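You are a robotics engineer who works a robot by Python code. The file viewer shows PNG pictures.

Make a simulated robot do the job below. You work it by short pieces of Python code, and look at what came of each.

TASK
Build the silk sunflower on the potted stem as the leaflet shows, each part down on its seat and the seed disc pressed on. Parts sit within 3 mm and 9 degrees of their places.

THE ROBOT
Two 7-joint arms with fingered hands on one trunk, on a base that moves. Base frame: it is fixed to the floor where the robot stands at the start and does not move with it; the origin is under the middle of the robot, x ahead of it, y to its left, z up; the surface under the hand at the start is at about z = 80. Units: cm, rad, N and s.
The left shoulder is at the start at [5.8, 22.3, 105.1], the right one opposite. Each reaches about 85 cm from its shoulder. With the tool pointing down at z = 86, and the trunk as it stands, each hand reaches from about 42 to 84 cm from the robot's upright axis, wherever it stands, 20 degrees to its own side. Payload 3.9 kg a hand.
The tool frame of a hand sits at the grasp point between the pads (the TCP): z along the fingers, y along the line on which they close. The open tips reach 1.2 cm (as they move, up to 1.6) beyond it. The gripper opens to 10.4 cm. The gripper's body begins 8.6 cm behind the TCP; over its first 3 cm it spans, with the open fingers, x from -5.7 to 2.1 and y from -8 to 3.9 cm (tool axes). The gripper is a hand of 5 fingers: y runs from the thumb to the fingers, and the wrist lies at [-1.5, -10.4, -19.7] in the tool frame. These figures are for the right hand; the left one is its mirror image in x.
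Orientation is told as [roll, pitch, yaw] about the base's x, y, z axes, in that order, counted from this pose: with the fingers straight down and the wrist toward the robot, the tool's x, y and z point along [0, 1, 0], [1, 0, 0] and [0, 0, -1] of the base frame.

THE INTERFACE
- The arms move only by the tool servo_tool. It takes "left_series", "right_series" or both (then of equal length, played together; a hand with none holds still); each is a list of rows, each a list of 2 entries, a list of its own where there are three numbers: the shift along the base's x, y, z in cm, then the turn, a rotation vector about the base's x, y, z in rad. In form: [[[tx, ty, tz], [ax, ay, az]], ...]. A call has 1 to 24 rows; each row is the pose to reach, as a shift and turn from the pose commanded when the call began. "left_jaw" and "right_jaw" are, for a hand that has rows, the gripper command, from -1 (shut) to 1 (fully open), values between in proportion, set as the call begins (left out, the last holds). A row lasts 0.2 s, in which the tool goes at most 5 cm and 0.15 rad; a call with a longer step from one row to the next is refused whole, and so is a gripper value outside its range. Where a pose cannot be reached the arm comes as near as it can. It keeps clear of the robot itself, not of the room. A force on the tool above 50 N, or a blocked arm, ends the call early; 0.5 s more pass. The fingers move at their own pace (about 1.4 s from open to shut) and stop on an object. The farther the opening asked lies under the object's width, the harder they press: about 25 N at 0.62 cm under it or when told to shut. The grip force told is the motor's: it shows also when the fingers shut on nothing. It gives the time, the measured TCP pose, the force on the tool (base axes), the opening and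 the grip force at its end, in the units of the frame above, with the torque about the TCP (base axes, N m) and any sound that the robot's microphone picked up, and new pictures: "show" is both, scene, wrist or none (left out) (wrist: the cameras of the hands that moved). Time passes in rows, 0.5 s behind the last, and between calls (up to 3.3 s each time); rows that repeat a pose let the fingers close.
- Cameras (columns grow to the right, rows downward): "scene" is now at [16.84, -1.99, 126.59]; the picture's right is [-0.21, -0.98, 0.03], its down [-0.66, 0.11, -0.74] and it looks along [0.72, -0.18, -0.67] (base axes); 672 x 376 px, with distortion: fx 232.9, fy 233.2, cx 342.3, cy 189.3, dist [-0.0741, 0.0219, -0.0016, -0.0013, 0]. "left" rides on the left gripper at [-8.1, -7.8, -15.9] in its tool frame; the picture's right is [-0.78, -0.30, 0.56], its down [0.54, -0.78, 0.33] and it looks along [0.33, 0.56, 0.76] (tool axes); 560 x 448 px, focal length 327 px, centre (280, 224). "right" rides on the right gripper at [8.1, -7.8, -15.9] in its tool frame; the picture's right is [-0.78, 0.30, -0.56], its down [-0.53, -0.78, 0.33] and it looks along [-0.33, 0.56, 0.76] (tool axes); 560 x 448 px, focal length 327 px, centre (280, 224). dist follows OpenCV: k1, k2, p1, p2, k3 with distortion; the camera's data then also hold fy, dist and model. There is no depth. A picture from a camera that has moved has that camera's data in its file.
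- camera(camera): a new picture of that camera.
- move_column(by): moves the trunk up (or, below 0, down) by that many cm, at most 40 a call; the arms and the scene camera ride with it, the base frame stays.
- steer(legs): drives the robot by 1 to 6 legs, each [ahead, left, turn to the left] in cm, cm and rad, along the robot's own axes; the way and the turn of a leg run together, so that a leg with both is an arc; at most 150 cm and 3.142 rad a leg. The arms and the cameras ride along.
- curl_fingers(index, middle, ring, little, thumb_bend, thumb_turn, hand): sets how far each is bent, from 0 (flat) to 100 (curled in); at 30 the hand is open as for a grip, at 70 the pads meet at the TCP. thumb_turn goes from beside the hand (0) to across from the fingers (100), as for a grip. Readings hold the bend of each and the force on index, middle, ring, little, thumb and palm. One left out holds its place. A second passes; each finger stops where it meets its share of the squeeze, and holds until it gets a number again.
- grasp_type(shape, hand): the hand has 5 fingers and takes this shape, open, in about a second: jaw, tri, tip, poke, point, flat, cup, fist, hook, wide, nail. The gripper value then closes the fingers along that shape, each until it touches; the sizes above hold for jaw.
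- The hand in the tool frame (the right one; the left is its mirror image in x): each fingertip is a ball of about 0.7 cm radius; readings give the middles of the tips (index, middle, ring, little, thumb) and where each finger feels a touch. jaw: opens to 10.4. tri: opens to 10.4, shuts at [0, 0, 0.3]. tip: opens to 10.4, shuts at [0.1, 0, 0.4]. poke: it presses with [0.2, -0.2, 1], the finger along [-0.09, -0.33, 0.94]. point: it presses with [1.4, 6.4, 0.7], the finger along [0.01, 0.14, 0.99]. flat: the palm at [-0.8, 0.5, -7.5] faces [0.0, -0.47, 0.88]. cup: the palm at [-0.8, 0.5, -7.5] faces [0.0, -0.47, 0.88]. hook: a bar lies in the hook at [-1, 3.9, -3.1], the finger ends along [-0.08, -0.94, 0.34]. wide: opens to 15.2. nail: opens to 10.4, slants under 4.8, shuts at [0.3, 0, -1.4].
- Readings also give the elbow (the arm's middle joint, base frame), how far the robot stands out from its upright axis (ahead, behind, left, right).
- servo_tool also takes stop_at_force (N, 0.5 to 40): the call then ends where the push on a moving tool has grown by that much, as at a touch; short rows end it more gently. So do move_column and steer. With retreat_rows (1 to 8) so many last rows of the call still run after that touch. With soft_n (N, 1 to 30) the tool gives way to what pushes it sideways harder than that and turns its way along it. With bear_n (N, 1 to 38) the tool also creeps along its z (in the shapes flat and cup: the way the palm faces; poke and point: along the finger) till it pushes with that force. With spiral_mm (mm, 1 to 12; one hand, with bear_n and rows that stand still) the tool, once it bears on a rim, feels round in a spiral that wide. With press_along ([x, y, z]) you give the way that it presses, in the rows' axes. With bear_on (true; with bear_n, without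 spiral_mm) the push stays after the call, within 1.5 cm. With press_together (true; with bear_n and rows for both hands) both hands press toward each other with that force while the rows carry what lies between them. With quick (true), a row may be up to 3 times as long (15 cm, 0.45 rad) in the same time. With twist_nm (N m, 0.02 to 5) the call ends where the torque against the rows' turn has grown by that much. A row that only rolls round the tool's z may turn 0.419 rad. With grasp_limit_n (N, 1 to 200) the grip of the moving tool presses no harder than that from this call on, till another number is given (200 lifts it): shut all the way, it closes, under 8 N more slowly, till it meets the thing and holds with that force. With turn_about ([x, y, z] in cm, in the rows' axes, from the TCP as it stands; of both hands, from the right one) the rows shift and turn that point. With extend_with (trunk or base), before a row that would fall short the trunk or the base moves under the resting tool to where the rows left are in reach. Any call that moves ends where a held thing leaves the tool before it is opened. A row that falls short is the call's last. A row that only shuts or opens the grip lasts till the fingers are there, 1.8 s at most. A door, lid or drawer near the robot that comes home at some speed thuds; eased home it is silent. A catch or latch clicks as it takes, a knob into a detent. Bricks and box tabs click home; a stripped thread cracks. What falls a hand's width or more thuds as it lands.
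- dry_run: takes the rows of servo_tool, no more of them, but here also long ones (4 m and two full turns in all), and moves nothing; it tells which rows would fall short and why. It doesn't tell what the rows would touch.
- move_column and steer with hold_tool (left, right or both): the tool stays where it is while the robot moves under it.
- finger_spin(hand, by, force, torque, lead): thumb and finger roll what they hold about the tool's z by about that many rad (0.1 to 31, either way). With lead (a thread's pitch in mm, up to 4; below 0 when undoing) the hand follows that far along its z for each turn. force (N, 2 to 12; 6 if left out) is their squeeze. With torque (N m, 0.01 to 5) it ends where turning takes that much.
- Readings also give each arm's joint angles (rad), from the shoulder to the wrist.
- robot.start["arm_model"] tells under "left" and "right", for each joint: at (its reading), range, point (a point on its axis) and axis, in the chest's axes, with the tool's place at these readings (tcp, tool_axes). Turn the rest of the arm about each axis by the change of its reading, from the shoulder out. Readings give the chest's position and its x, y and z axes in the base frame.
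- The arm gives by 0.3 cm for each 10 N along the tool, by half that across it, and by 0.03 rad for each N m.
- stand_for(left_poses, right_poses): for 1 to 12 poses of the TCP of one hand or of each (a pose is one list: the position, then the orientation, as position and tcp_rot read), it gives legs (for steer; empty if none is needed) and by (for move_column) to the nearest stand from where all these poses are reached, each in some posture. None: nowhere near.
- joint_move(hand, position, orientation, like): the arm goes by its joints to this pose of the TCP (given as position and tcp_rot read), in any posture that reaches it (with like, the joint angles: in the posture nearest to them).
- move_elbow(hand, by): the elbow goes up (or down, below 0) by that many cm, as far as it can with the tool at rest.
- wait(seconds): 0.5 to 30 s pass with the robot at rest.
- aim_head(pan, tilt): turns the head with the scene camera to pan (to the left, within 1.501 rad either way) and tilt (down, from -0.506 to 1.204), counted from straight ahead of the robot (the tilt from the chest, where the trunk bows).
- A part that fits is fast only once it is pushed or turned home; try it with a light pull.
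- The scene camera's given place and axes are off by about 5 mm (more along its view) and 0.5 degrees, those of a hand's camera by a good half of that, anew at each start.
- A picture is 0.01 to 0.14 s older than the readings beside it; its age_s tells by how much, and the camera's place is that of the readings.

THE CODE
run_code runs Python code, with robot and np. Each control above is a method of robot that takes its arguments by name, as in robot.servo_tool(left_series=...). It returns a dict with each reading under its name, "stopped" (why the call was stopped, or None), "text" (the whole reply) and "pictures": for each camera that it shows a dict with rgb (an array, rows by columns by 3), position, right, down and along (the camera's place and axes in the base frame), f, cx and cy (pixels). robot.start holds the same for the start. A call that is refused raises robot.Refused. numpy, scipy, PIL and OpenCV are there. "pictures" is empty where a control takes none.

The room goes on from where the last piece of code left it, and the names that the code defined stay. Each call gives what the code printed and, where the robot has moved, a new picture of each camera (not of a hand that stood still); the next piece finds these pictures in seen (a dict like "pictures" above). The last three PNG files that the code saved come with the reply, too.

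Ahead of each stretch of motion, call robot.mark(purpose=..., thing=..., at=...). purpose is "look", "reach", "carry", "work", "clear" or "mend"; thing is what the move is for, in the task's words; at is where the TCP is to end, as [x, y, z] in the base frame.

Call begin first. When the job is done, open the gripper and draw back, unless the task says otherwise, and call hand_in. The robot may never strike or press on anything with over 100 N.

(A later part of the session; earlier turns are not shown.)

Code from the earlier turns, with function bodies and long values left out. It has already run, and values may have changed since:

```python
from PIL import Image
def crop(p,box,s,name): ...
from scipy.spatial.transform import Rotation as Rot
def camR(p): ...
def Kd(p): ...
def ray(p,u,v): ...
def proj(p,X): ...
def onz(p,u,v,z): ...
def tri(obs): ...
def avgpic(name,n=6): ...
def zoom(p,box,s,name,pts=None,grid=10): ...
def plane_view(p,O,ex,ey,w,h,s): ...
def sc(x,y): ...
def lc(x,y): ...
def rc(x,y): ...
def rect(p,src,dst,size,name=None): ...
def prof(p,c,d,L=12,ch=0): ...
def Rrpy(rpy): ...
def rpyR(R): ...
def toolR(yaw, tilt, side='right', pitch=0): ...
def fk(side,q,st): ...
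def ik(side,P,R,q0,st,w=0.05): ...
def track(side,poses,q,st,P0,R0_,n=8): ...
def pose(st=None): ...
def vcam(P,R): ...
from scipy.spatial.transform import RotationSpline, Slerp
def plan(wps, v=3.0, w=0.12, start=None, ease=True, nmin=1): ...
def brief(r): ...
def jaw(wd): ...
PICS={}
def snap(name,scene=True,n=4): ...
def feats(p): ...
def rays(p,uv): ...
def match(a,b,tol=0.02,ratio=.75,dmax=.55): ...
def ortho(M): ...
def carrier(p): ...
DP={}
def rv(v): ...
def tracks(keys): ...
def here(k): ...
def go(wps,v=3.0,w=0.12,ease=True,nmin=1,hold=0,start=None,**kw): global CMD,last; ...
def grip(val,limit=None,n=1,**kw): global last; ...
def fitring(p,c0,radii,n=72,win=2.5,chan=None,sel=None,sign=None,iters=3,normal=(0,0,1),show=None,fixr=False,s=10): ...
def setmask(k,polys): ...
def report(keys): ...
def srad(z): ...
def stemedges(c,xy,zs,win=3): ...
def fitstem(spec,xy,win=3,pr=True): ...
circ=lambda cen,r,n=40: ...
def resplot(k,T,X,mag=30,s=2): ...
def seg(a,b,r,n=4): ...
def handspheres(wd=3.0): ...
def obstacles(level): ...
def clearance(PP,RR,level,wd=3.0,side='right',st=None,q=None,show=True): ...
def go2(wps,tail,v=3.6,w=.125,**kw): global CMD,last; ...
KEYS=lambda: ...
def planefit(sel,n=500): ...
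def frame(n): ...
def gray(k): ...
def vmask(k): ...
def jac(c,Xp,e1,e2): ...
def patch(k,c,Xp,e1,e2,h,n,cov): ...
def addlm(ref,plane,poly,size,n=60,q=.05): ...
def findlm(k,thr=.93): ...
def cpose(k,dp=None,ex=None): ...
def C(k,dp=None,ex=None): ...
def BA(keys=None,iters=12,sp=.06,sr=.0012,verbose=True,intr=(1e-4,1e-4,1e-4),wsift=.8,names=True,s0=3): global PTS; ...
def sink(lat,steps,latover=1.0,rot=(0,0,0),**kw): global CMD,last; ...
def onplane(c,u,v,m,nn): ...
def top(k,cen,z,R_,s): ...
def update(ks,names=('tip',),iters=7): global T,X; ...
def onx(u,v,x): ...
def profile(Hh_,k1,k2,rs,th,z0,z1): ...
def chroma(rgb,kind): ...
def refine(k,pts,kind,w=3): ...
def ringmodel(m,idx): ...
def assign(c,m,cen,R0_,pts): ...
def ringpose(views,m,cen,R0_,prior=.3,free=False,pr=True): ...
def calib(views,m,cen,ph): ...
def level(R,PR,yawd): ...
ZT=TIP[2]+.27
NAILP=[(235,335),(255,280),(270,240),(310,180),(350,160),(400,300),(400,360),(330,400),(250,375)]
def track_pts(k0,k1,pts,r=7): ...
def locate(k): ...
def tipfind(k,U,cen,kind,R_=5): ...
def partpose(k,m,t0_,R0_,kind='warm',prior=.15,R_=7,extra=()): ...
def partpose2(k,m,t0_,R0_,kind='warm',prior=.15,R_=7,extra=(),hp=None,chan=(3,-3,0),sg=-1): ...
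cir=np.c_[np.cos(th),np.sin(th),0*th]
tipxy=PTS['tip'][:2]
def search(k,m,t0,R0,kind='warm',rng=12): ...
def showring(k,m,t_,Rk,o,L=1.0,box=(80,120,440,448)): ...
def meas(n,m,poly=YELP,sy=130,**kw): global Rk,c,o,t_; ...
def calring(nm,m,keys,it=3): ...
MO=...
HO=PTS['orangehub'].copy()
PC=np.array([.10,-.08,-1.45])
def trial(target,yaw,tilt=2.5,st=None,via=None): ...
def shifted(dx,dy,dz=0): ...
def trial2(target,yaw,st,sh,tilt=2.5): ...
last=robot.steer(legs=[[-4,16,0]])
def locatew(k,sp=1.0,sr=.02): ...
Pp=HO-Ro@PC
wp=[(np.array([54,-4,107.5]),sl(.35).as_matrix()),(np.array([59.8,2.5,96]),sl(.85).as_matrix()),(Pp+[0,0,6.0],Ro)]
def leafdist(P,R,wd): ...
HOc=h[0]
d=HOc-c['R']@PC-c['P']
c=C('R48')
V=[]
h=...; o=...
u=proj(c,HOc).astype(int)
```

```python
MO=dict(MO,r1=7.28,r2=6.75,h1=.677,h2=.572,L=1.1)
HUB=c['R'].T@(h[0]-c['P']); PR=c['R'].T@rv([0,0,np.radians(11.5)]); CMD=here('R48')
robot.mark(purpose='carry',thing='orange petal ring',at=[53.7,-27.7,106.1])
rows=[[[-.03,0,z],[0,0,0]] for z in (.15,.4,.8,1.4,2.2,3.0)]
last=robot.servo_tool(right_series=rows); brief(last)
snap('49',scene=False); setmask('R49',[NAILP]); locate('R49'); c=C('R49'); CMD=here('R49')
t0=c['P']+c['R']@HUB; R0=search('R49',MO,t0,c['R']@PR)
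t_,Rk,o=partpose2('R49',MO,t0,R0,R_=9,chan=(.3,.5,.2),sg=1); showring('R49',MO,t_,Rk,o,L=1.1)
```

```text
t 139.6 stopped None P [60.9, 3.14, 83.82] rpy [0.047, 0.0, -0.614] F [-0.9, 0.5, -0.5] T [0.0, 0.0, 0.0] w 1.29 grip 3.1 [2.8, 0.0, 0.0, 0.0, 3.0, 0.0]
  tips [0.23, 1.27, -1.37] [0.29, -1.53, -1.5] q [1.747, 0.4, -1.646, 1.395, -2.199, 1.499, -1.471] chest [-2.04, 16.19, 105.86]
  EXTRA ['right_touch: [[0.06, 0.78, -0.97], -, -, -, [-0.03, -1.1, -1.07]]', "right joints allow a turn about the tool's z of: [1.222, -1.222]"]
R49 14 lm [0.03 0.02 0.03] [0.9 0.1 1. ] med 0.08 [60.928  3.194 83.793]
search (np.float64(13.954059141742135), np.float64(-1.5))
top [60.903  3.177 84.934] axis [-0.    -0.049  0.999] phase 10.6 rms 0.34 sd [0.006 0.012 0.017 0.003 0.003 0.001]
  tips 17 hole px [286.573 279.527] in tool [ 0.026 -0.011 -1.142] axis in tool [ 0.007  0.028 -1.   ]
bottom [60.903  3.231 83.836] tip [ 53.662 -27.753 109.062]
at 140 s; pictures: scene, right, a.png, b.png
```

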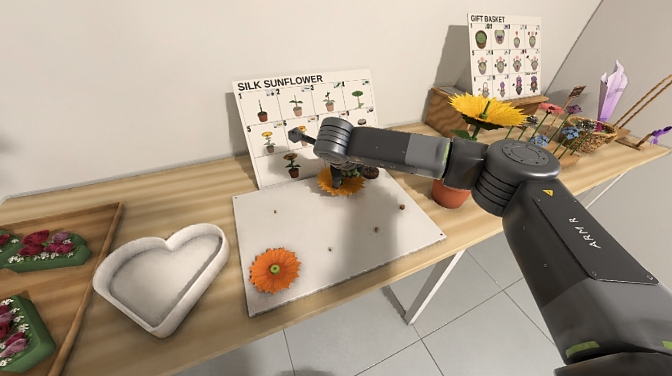

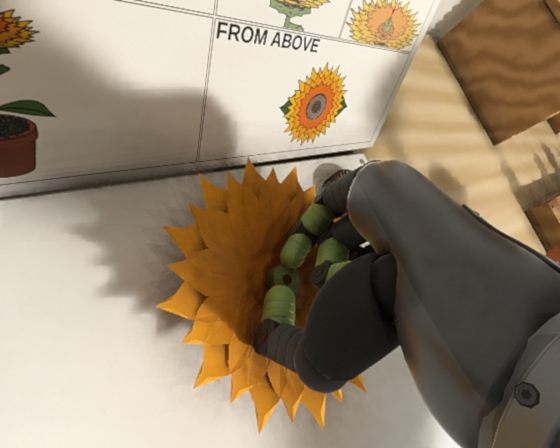

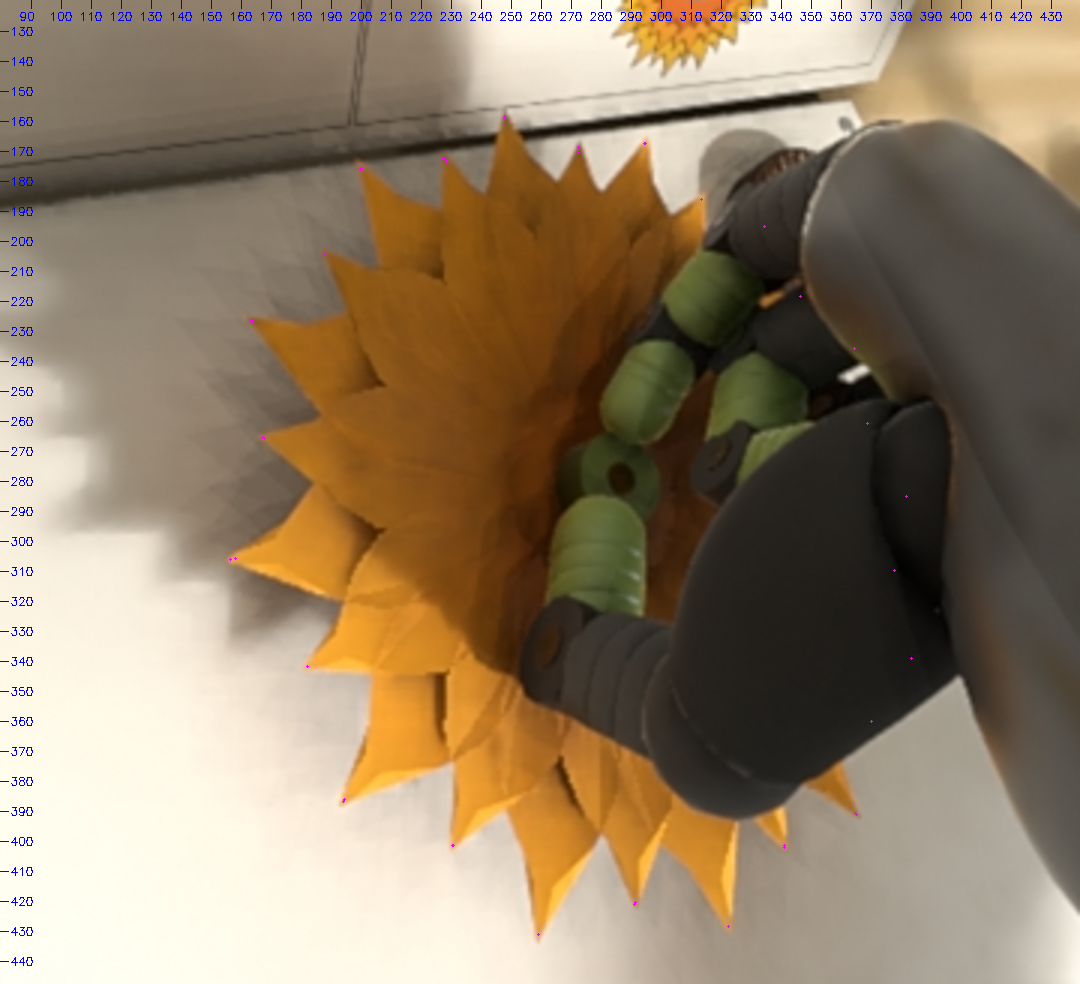

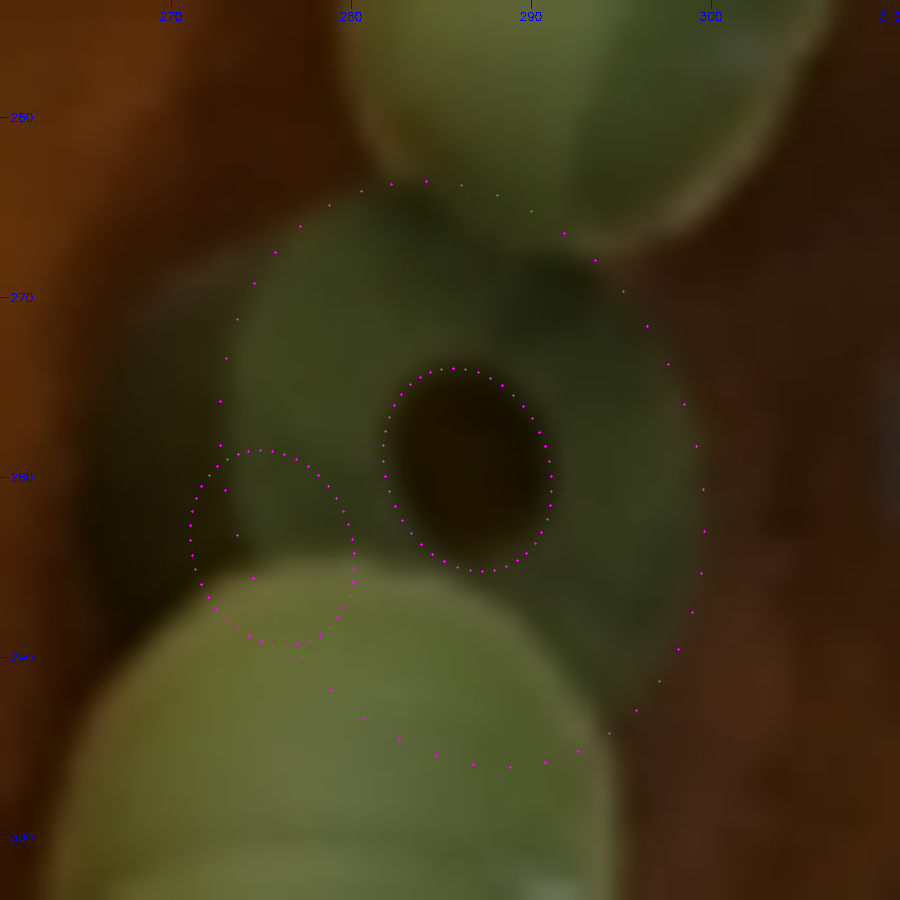

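```python
HUB=c['R'].T@(t_-c['P']); PR=c['R'].T@Rk
Rt=level(CMD[1],PR,32.6-10.6); print('rpy',np.degrees(rpyR(Rt)), np.degrees(np.arctan2((Rt@PR)[1,0],(Rt@PR)[0,0])))
Ph=np.r_[tipxy,ZT+1.0+1.1]-Rt@HUB; print('hover',Ph)
sl=Slerp([0,1],Rot.from_matrix([CMD[1],Rt]))
wp=[(CMD[0]+[-.8,-.5,8],sl(.15).as_matrix()),(np.array([57,-2,106.0]),sl(.5).as_matrix()),(np.array([54.6,-13,113.0]),sl(.85).as_matrix()),(Ph+[0,0,2.4],Rt)]
rows,PP,RR=plan(wp,3.7,.125,start=CMD); print(len(rows))
q=clearance(PP,RR,4,wd=1.8)
O=obstacles(4)
def ringclear(PP,RR,m):
    S=np.vstack([ringmodel(m,np.arange(2*m['n']))*[f,f,0]+[0,0,-1.1+(m['h1']+1.1)*max(0,(f*m['r1']-1.9))/(m['r1']-1.9)] for f in (0.1,.3,.55,.8,1)])
    return [round((np.linalg.norm((P+(HUB+S@PR.T)@R.T)[:,None]-O[None,:,:3],axis=2)-O[None,:,3]).min(),1) for P,R in zip(PP,RR)]
print(np.array(ringclear(PP,RR,MO)))
r=robot.dry_run(right_series=rows+[[(np.array(rows[-1][0])-[0,0,7]).tolist(),rows[-1][1]]]); print(r['text'])
r=robot.camera(camera='right'); print([k for k in r]); c2=r['pictures']['right']; print(np.abs(c2['rgb'].astype(float)-PICS['R49']['rgb'])[200:400,150:300].mean())
```

```text
rpy [  0.415  -1.627 -12.986] 32.66233255556194
hover [ 53.7   -27.78  110.285]
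17
[60.8  3.2 85.8] [  3.  -0. -34.] hand 15.8 arm 6.5 ik 0.0 [ 1.78  0.41 -1.63  1.4  -2.17  1.51 -1.51] el [ 33. -17. 106.]
[60.6  3.  88.2] [  3.  -0. -33.] hand 15.8 arm 6.5 ik 0.0 [ 1.81  0.42 -1.61  1.41 -2.15  1.54 -1.54] el [ 32. -18. 108.]
[60.2  2.8 90.9] [  2.  -0. -32.] hand 15.9 arm 6.6 ik 0.0 [ 1.86  0.43 -1.59  1.43 -2.12  1.56 -1.58] el [ 32. -18. 109.]
[59.8  2.4 93.8] [  2.  -0. -31.] hand 15.9 arm 6.9 ik 0.0 [ 1.9   0.45 -1.57  1.44 -2.08  1.59 -1.63] el [ 32. -18. 110.]
[59.2  1.7 97.1] [  2.  -1. -29.] hand 14.3 arm 7.5 ik 0.0 [ 1.95  0.47 -1.54  1.46 -2.04  1.62 -1.69] el [ 31. -19. 112.]
[ 58.4   0.7 100.5] [  2.  -1. -27.] hand 12.9 arm 8.4 ik 0.0 [ 2.01  0.5  -1.51  1.47 -2.    1.65 -1.75] el [ 30. -20. 113.]
[ 57.6  -0.7 103.7] [  2.  -1. -26.] hand 11.6 arm 9.4 ik 0.0 [ 2.05  0.54 -1.48  1.47 -1.96  1.67 -1.83] el [ 29. -21. 115.]
[ 56.9  -2.3 106.4] [  2.  -1. -24.] hand 10.5 arm 10.4 ik 0.0 [ 2.1   0.57 -1.46  1.47 -1.93  1.69 -1.9 ] el [ 28. -22. 116.]
[ 56.1  -4.7 109. ] [  1.  -1. -22.] hand 9.4 arm 11.5 ik 0.0 [ 2.14  0.62 -1.44  1.46 -1.9   1.7  -2.  ] el [ 27. -24. 116.]
[ 55.4  -7.8 111.3] [  1.  -1. -19.] hand 8.3 arm 12.8 ik 0.0 [ 2.17  0.68 -1.41  1.45 -1.87  1.71 -2.12] el [ 26. -25. 117.]
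[ 54.8 -11.2 112.8] [  1.  -1. -17.] hand 7.2 arm 14.0 ik 0.0 [ 2.19  0.75 -1.4   1.43 -1.85  1.7  -2.23] el [ 24. -27. 117.]
[ 54.5 -14.3 113. ] [  1.  -1. -16.] hand 5.0 arm 14.1 ik 0.0 [ 2.19  0.81 -1.39  1.43 -1.84  1.68 -2.32] el [ 23. -28. 116.]
[ 54.2 -17.4 113. ] [  1.  -2. -15.] hand 3.6 arm 14.0 ik 0.0 [ 2.19  0.87 -1.38  1.41 -1.84  1.66 -2.4 ] el [ 22. -30. 116.]
[ 54.  -20.3 113. ] [  1.  -2. -15.] hand 3.4 arm 14.1 ik 0.0 [ 2.19  0.92 -1.38  1.39 -1.83  1.65 -2.48] el [ 21. -31. 115.]
[ 53.8 -23.1 112.9] [  1.  -2. -14.] hand 4.3 arm 14.1 ik 0.0 [ 2.19  0.95 -1.37  1.35 -1.82  1.63 -2.56] el [ 20. -32. 115.]
[ 53.7 -25.6 112.8] [  0.  -2. -13.] hand 2.9 arm 14.1 ik 0.0 [ 2.19  0.98 -1.37  1.31 -1.82  1.61 -2.64] el [ 19. -32. 114.]
[ 53.7 -27.8 112.7] [  0.  -2. -13.] hand 2.2 arm 14.1 ik 0.0 [ 2.19  1.   -1.37  1.27 -1.81  1.59 -2.71] el [ 19. -33. 114.]
[16.4 15.5 14.6 14.2 14.  13.4 11.   9.   7.1  5.9  5.9  5.1  4.6  4.6  4.1  3.3  3.2]
every row is in reach
right fingertips at the last pose, as now bent (base frame): [[54.9, -27.8, 107.0], [52.9, -28.6, 111.0], [52.3, -30.1, 111.7], [51.9, -31.1, 112.3], [52.2, -27.2, 107.1]]
['stopped', 'text', 'taken', 'pictures']
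6.522711111111111
at 140 s; pictures: scene
```

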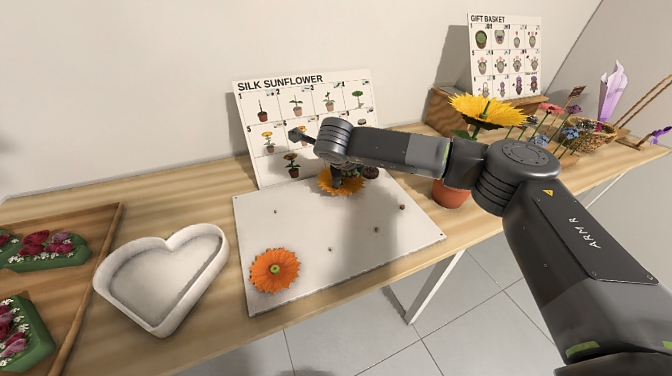

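```python
snap('50',scene=False); PICS['R50']['skip']=True; DP['R50']=DP['R49'].copy(); c=C('R50')
t_,Rk,o=partpose2('R50',MO,t_,Rk,R_=9,chan=(.3,.5,.2),sg=1); showring('R50',MO,t_,Rk,o,L=1.1)
print(r['text'][:600])
```

```text
top [60.906  3.174 84.938] axis [-0.    -0.048  0.999] phase 10.7 rms 0.35 sd [0.006 0.012 0.017 0.004 0.003 0.001]
  tips 17 hole px [286.664 279.375] in tool [ 0.026 -0.007 -1.145] axis in tool [ 0.008  0.028 -1.   ]
bottom [60.906  3.228 83.839] tip [ 53.662 -27.753 109.062]
taken
at 140 s; pictures: a.png, b.png
```

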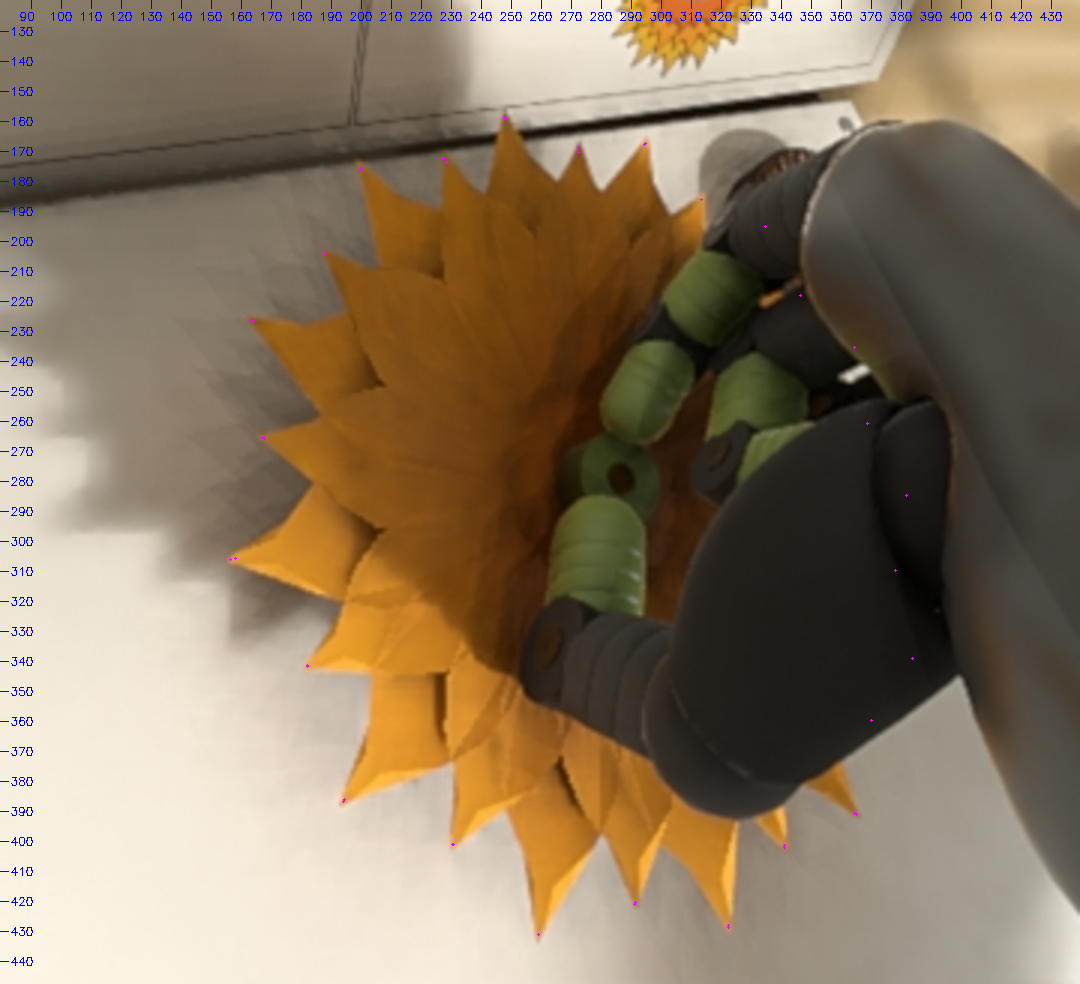

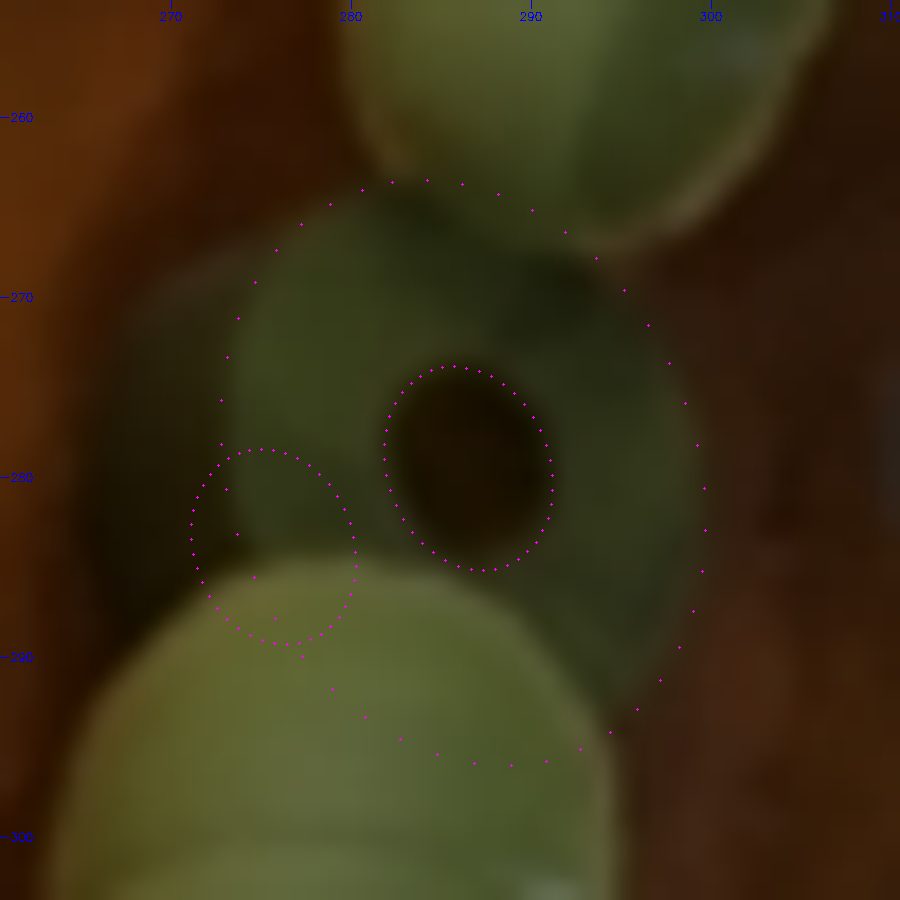

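```python
go2(wp,[1.0,.8,.6],v=3.7,w=.125)
meas('51',MO)
```

```text
t 144.8 stopped None P [53.63, -27.79, 110.2] rpy [0.0, -0.028, -0.231] F [-0.5, 0.3, -0.7] T [-0.02, -0.02, -0.01] w 1.29 grip 3.1 [2.5, 0.0, 0.1, 0.0, 2.6, 0.1]
  tips [0.23, 1.27, -1.37] [0.29, -1.53, -1.5] q [2.142, 1.04, -1.361, 1.339, -1.829, 1.571, -2.67] chest [-2.21, 16.1, 105.93]
  EXTRA ['right_touch: [[0.08, 0.78, -1.06], -, -, -, [0.05, -0.88, -1.01]]', "right joints allow a turn about the tool's z of: [1.745, -0.175]"]
  cmd [ 53.7   -27.78  110.285] [ 0.007 -0.028 -0.227]
R51 59 lm [ 0.02 -0.06 -0.01] [-0.4  0.4  0.2] med 0.03 [ 53.75  -27.874 110.294]
S51 76 lm [ 0.02 -0.01 -0.01] [ 0.1 -0.1 -0. ] med 0.06 [ 12.559  14.147 126.819]
search (np.float64(5.409743822879756), np.float64(-1.5))
top [ 53.755 -27.837 111.428] axis [-0.002 -0.033  0.999] phase 32.5 rms 0.27 sd [0.014 0.018 0.025 0.007 0.005 0.004]
  tips 7 hole px [286.483 278.875] in tool [ 0.037  0.026 -1.133] axis in tool [-0.033  0.033 -0.999]
bottom [ 53.756 -27.804 110.428] tip [ 53.662 -27.753 109.062]
at 145 s; pictures: scene, right, a.png, b.png, c.png
```

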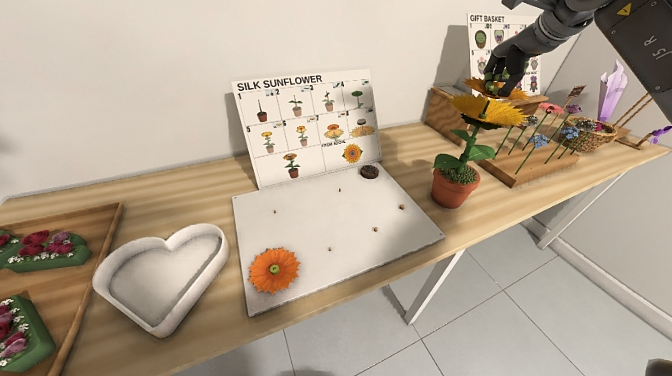

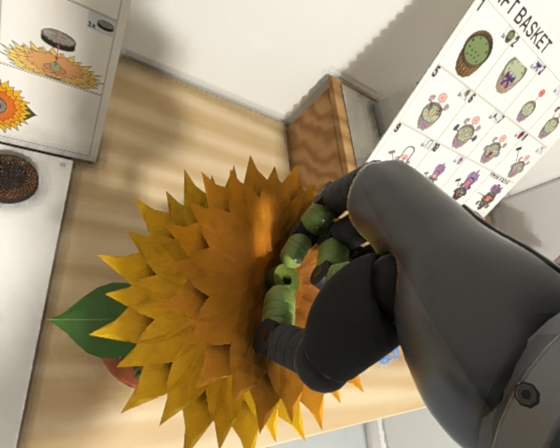

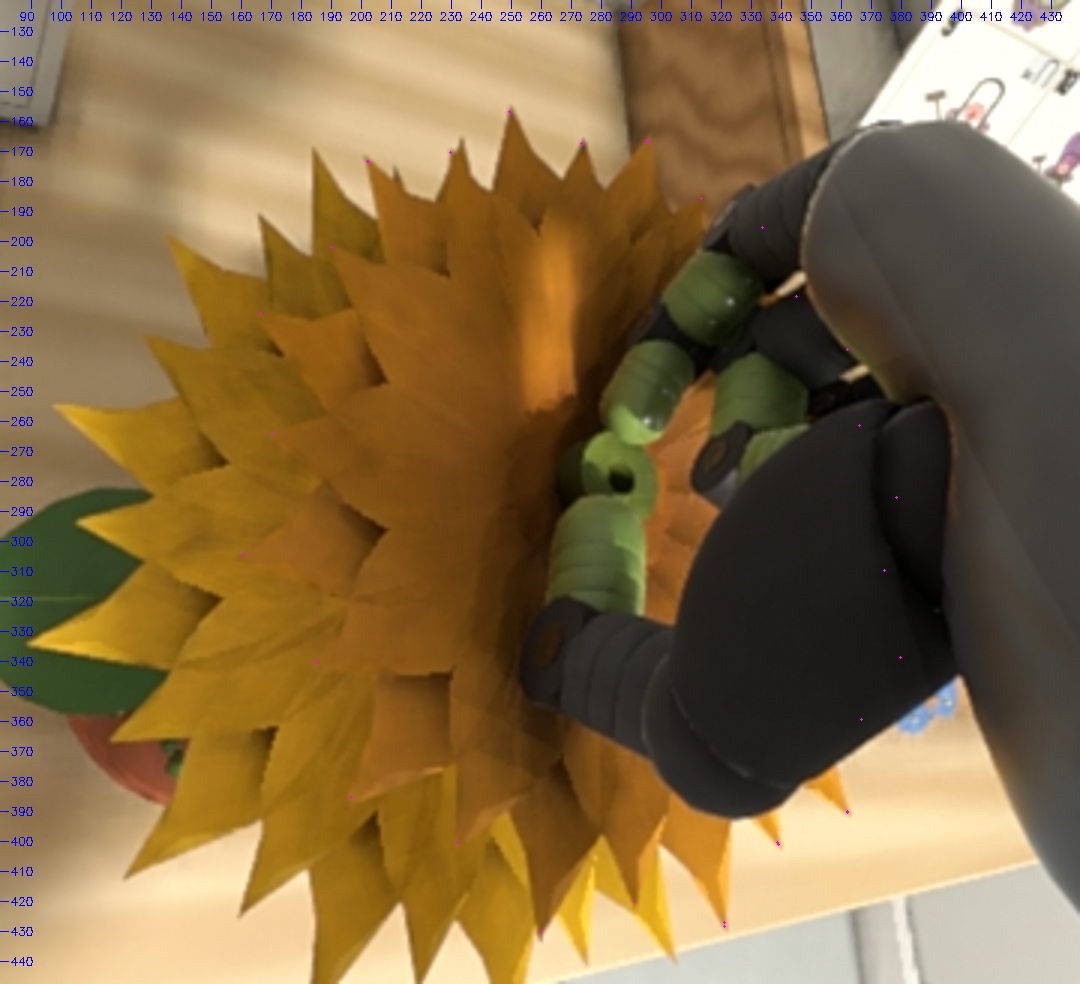

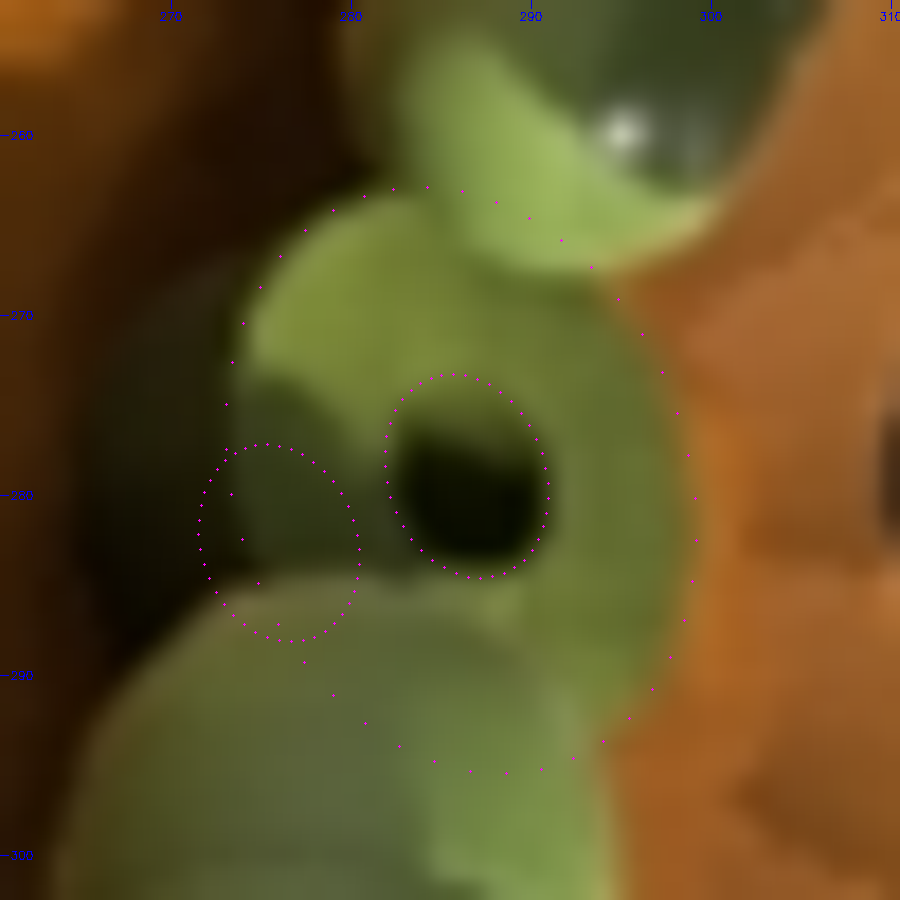

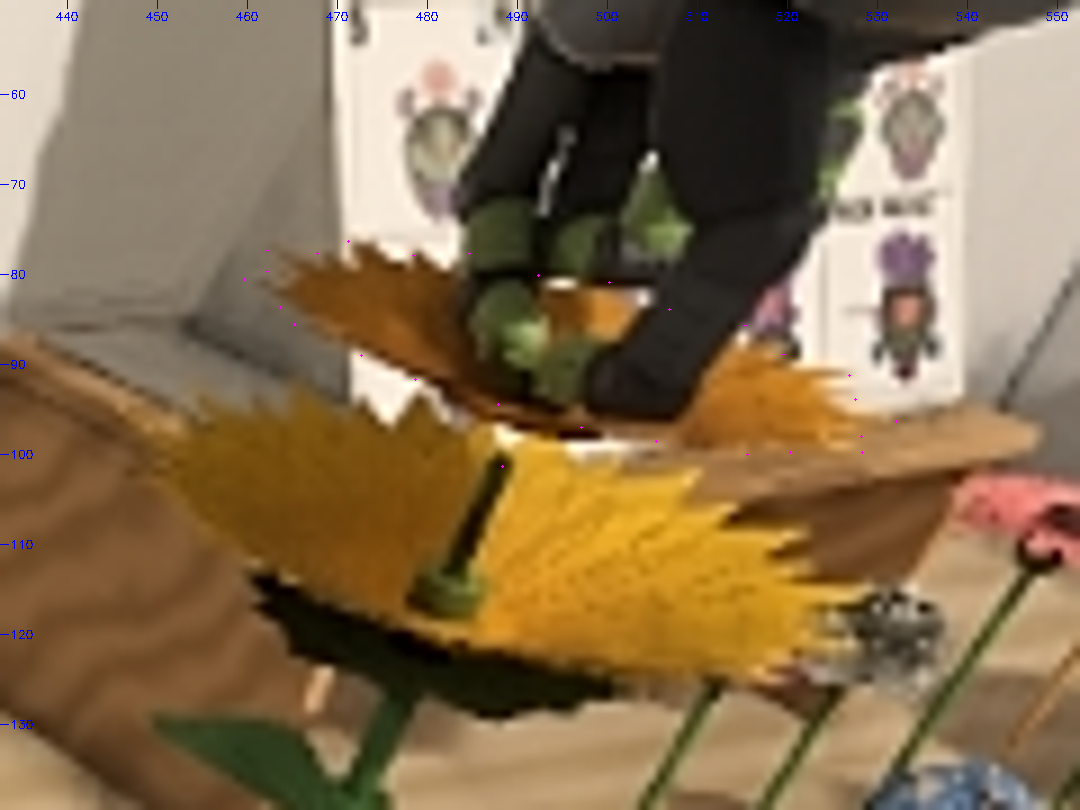

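```python
HUB=c['R'].T@(t_-c['P']); PR=c['R'].T@Rk
sink([-.09,.05],[.25,.25,.2,.2,.2,.2,.2,.25,.25],latover=.6,rot=(-.03,0,0),stop_at_force=2.2)
meas('52',MO)
```

```text
t 147.1 stopped stopped in row 9 (right hand): the force on the tool changed by as much as was asked; the commanded pose now lies on the row's line, as far along as the tool got P [53.59, -27.81, 108.88] rpy [-0.022, -0.035, -0.227] F [0.7, -0.9, 0.9] T [0.0, 0.02, -0.02] w 1.29 grip 3.5 [4.8, 0.0, 0.1, 0.0, 2.6, 0.0]
  tips [0.23, 1.27, -1.37] [0.15, -1.44, -1.54] q [2.117, 1.065, -1.368, 1.393, -1.847, 1.55, -2.653] chest [-2.2, 16.1, 105.93]
  EXTRA ['right_touch: [[0.08, 0.84, -0.85], -, -, -, [-0.08, -0.94, -1.11]]', "right joints allow a turn about the tool's z of: [1.92, -0.175]", "stopped in row 9 (right hand): the force on the tool changed by as much as was asked; the commanded pose now lies on the row's line, as far along as the tool got"]
  moved [-0.04 -0.02 -1.32] asked [-0.09, 0.05, -1.9999999999999998]
R52 59 lm [ 0.   -0.01  0.01] [-0.4  0.1 -0.1] med 0.03 [ 53.606 -27.819 108.907]
S52 75 lm [ 0.01 -0.01  0.  ] [-0.2  0.1  0. ] med 0.05 [ 12.557  14.149 126.834]
search (np.float64(3.584499704492491), np.float64(0.0))
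top [ 53.571 -27.718 110.091] axis [-0.048  0.023  0.999] phase 34.7 rms 1.11 sd [0.017 0.027 0.037 0.017 0.01  0.004]
  tips 6 hole px [286.787 279.137] in tool [ 0.064 -0.016 -1.187] axis in tool [-0.011 -0.018 -1.   ]
bottom [ 53.619 -27.741 109.093] tip [ 53.662 -27.753 109.062]
at 147 s; pictures: scene, right, a.png, b.png, c.png
```

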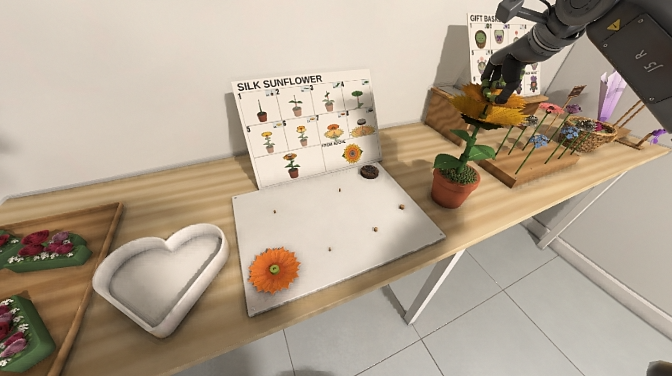

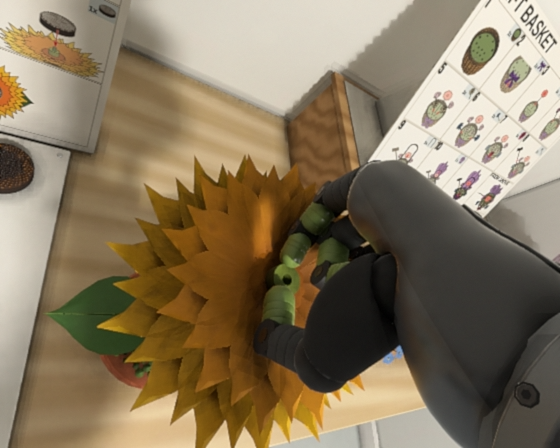

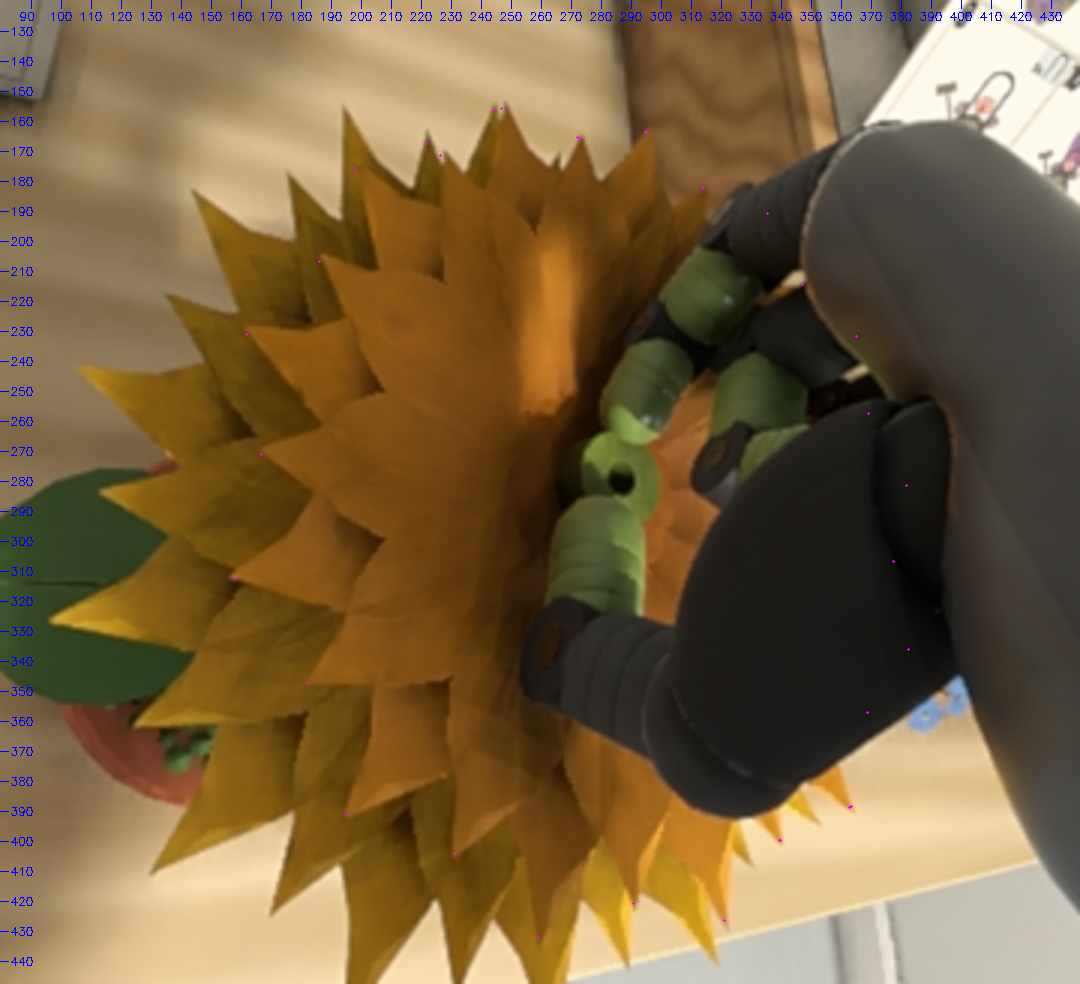

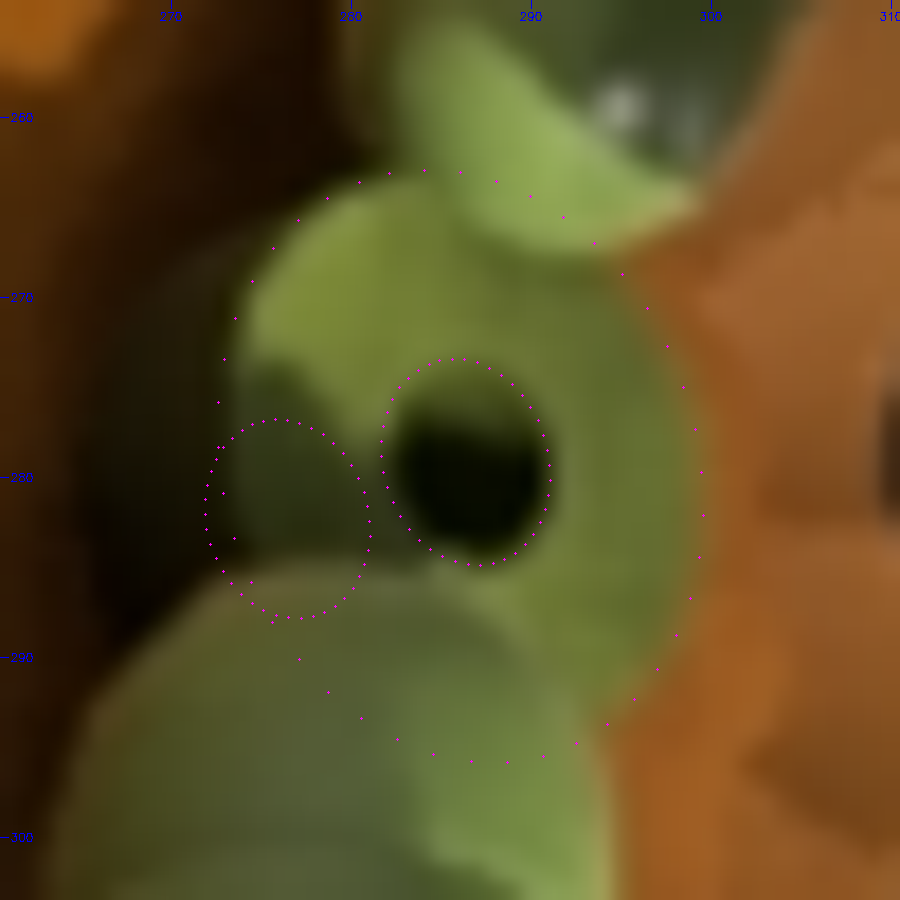

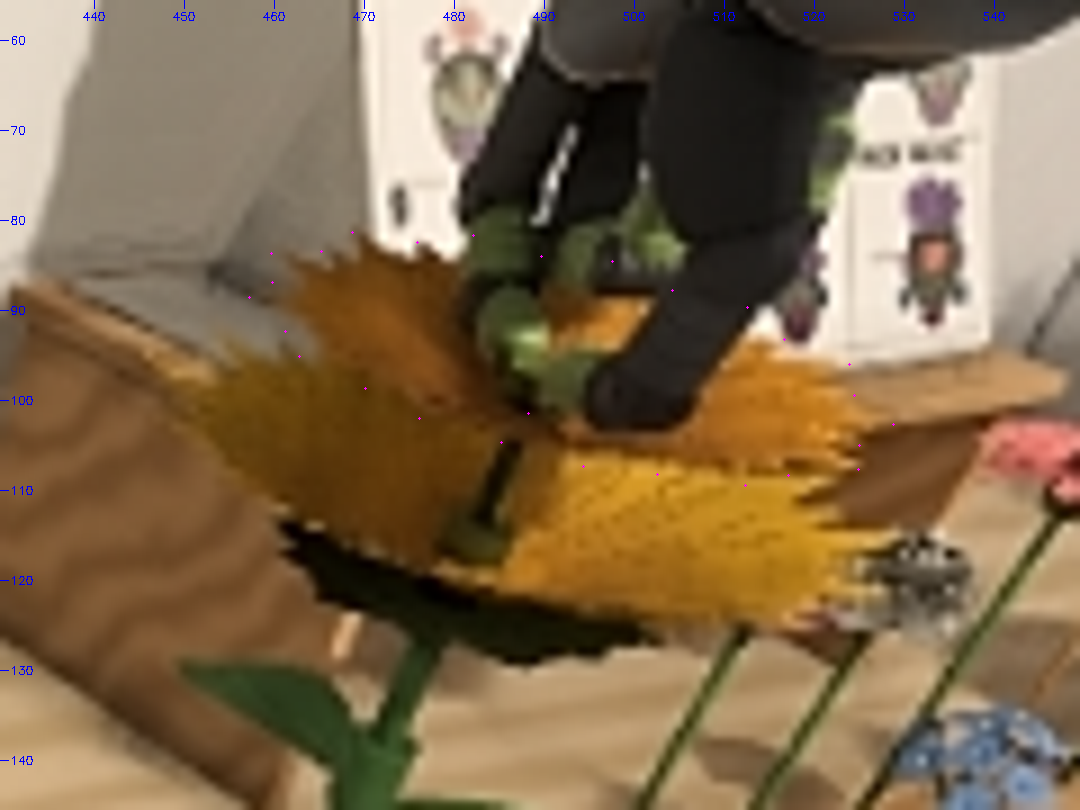

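```python
def chroma(rgb,kind):
    f=rgb.astype(np.float32); s=f.sum(2)+20
    if kind=='green': return (f[...,1]-f[...,0])/s*600
    if kind=='orange': return (f[...,0]-f[...,1])/s*900
    return (f[...,0]-f[...,2])/s*300
for k in ('R49','R51','R52'):
    c=C(k); t0=c['P']+c['R']@HUB; R0=search(k,MO,t0,c['R']@PR,kind='orange')
    t_,Rk,o=partpose2(k,MO,t0,R0,kind='orange',R_=7,chan=(.3,.5,.2),sg=1)
showring('R52',MO,t_,Rk,o,L=1.1)
g=chroma(PICS['R52']['rgb'],'orange'); Image.fromarray(np.clip(g,0,255).astype(np.uint8)).resize((1120,896)).save('c.png')
```

```text
search (np.float64(11.8675089784646), np.float64(0.0))
top [60.898  3.222 85.009] axis [-0.    -0.05   0.999] phase 10.7 rms 0.33 sd [0.006 0.012 0.018 0.003 0.003 0.001]
  tips 17 hole px [286.685 279.323] in tool [ 0.064 -0.041 -1.214] axis in tool [ 0.007  0.029 -1.   ]
search (np.float64(10.397359722885913), np.float64(-1.5))
top [ 53.695 -27.763 111.545] axis [-0.005 -0.033  0.999] phase 32.8 rms 0.73 sd [0.011 0.015 0.022 0.004 0.003 0.002]
  tips 13 hole px [286.62  278.967] in tool [ 0.096 -0.046 -1.252] axis in tool [-0.033  0.03  -0.999]
search (np.float64(7.453170429806374), np.float64(1.5))
top [ 53.496 -27.597 110.247] axis [-0.045  0.013  0.999] phase 34.8 rms 0.8 sd [0.009 0.016 0.022 0.005 0.004 0.002]
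  tips 12 hole px [286.787 279.137] in tool [ 0.162 -0.11  -1.348] axis in tool [-0.02  -0.012 -1.   ]
bottom [ 53.546 -27.611 109.148] tip [ 53.662 -27.753 109.062]
at 147 s; pictures: a.png, b.png, c.png
```

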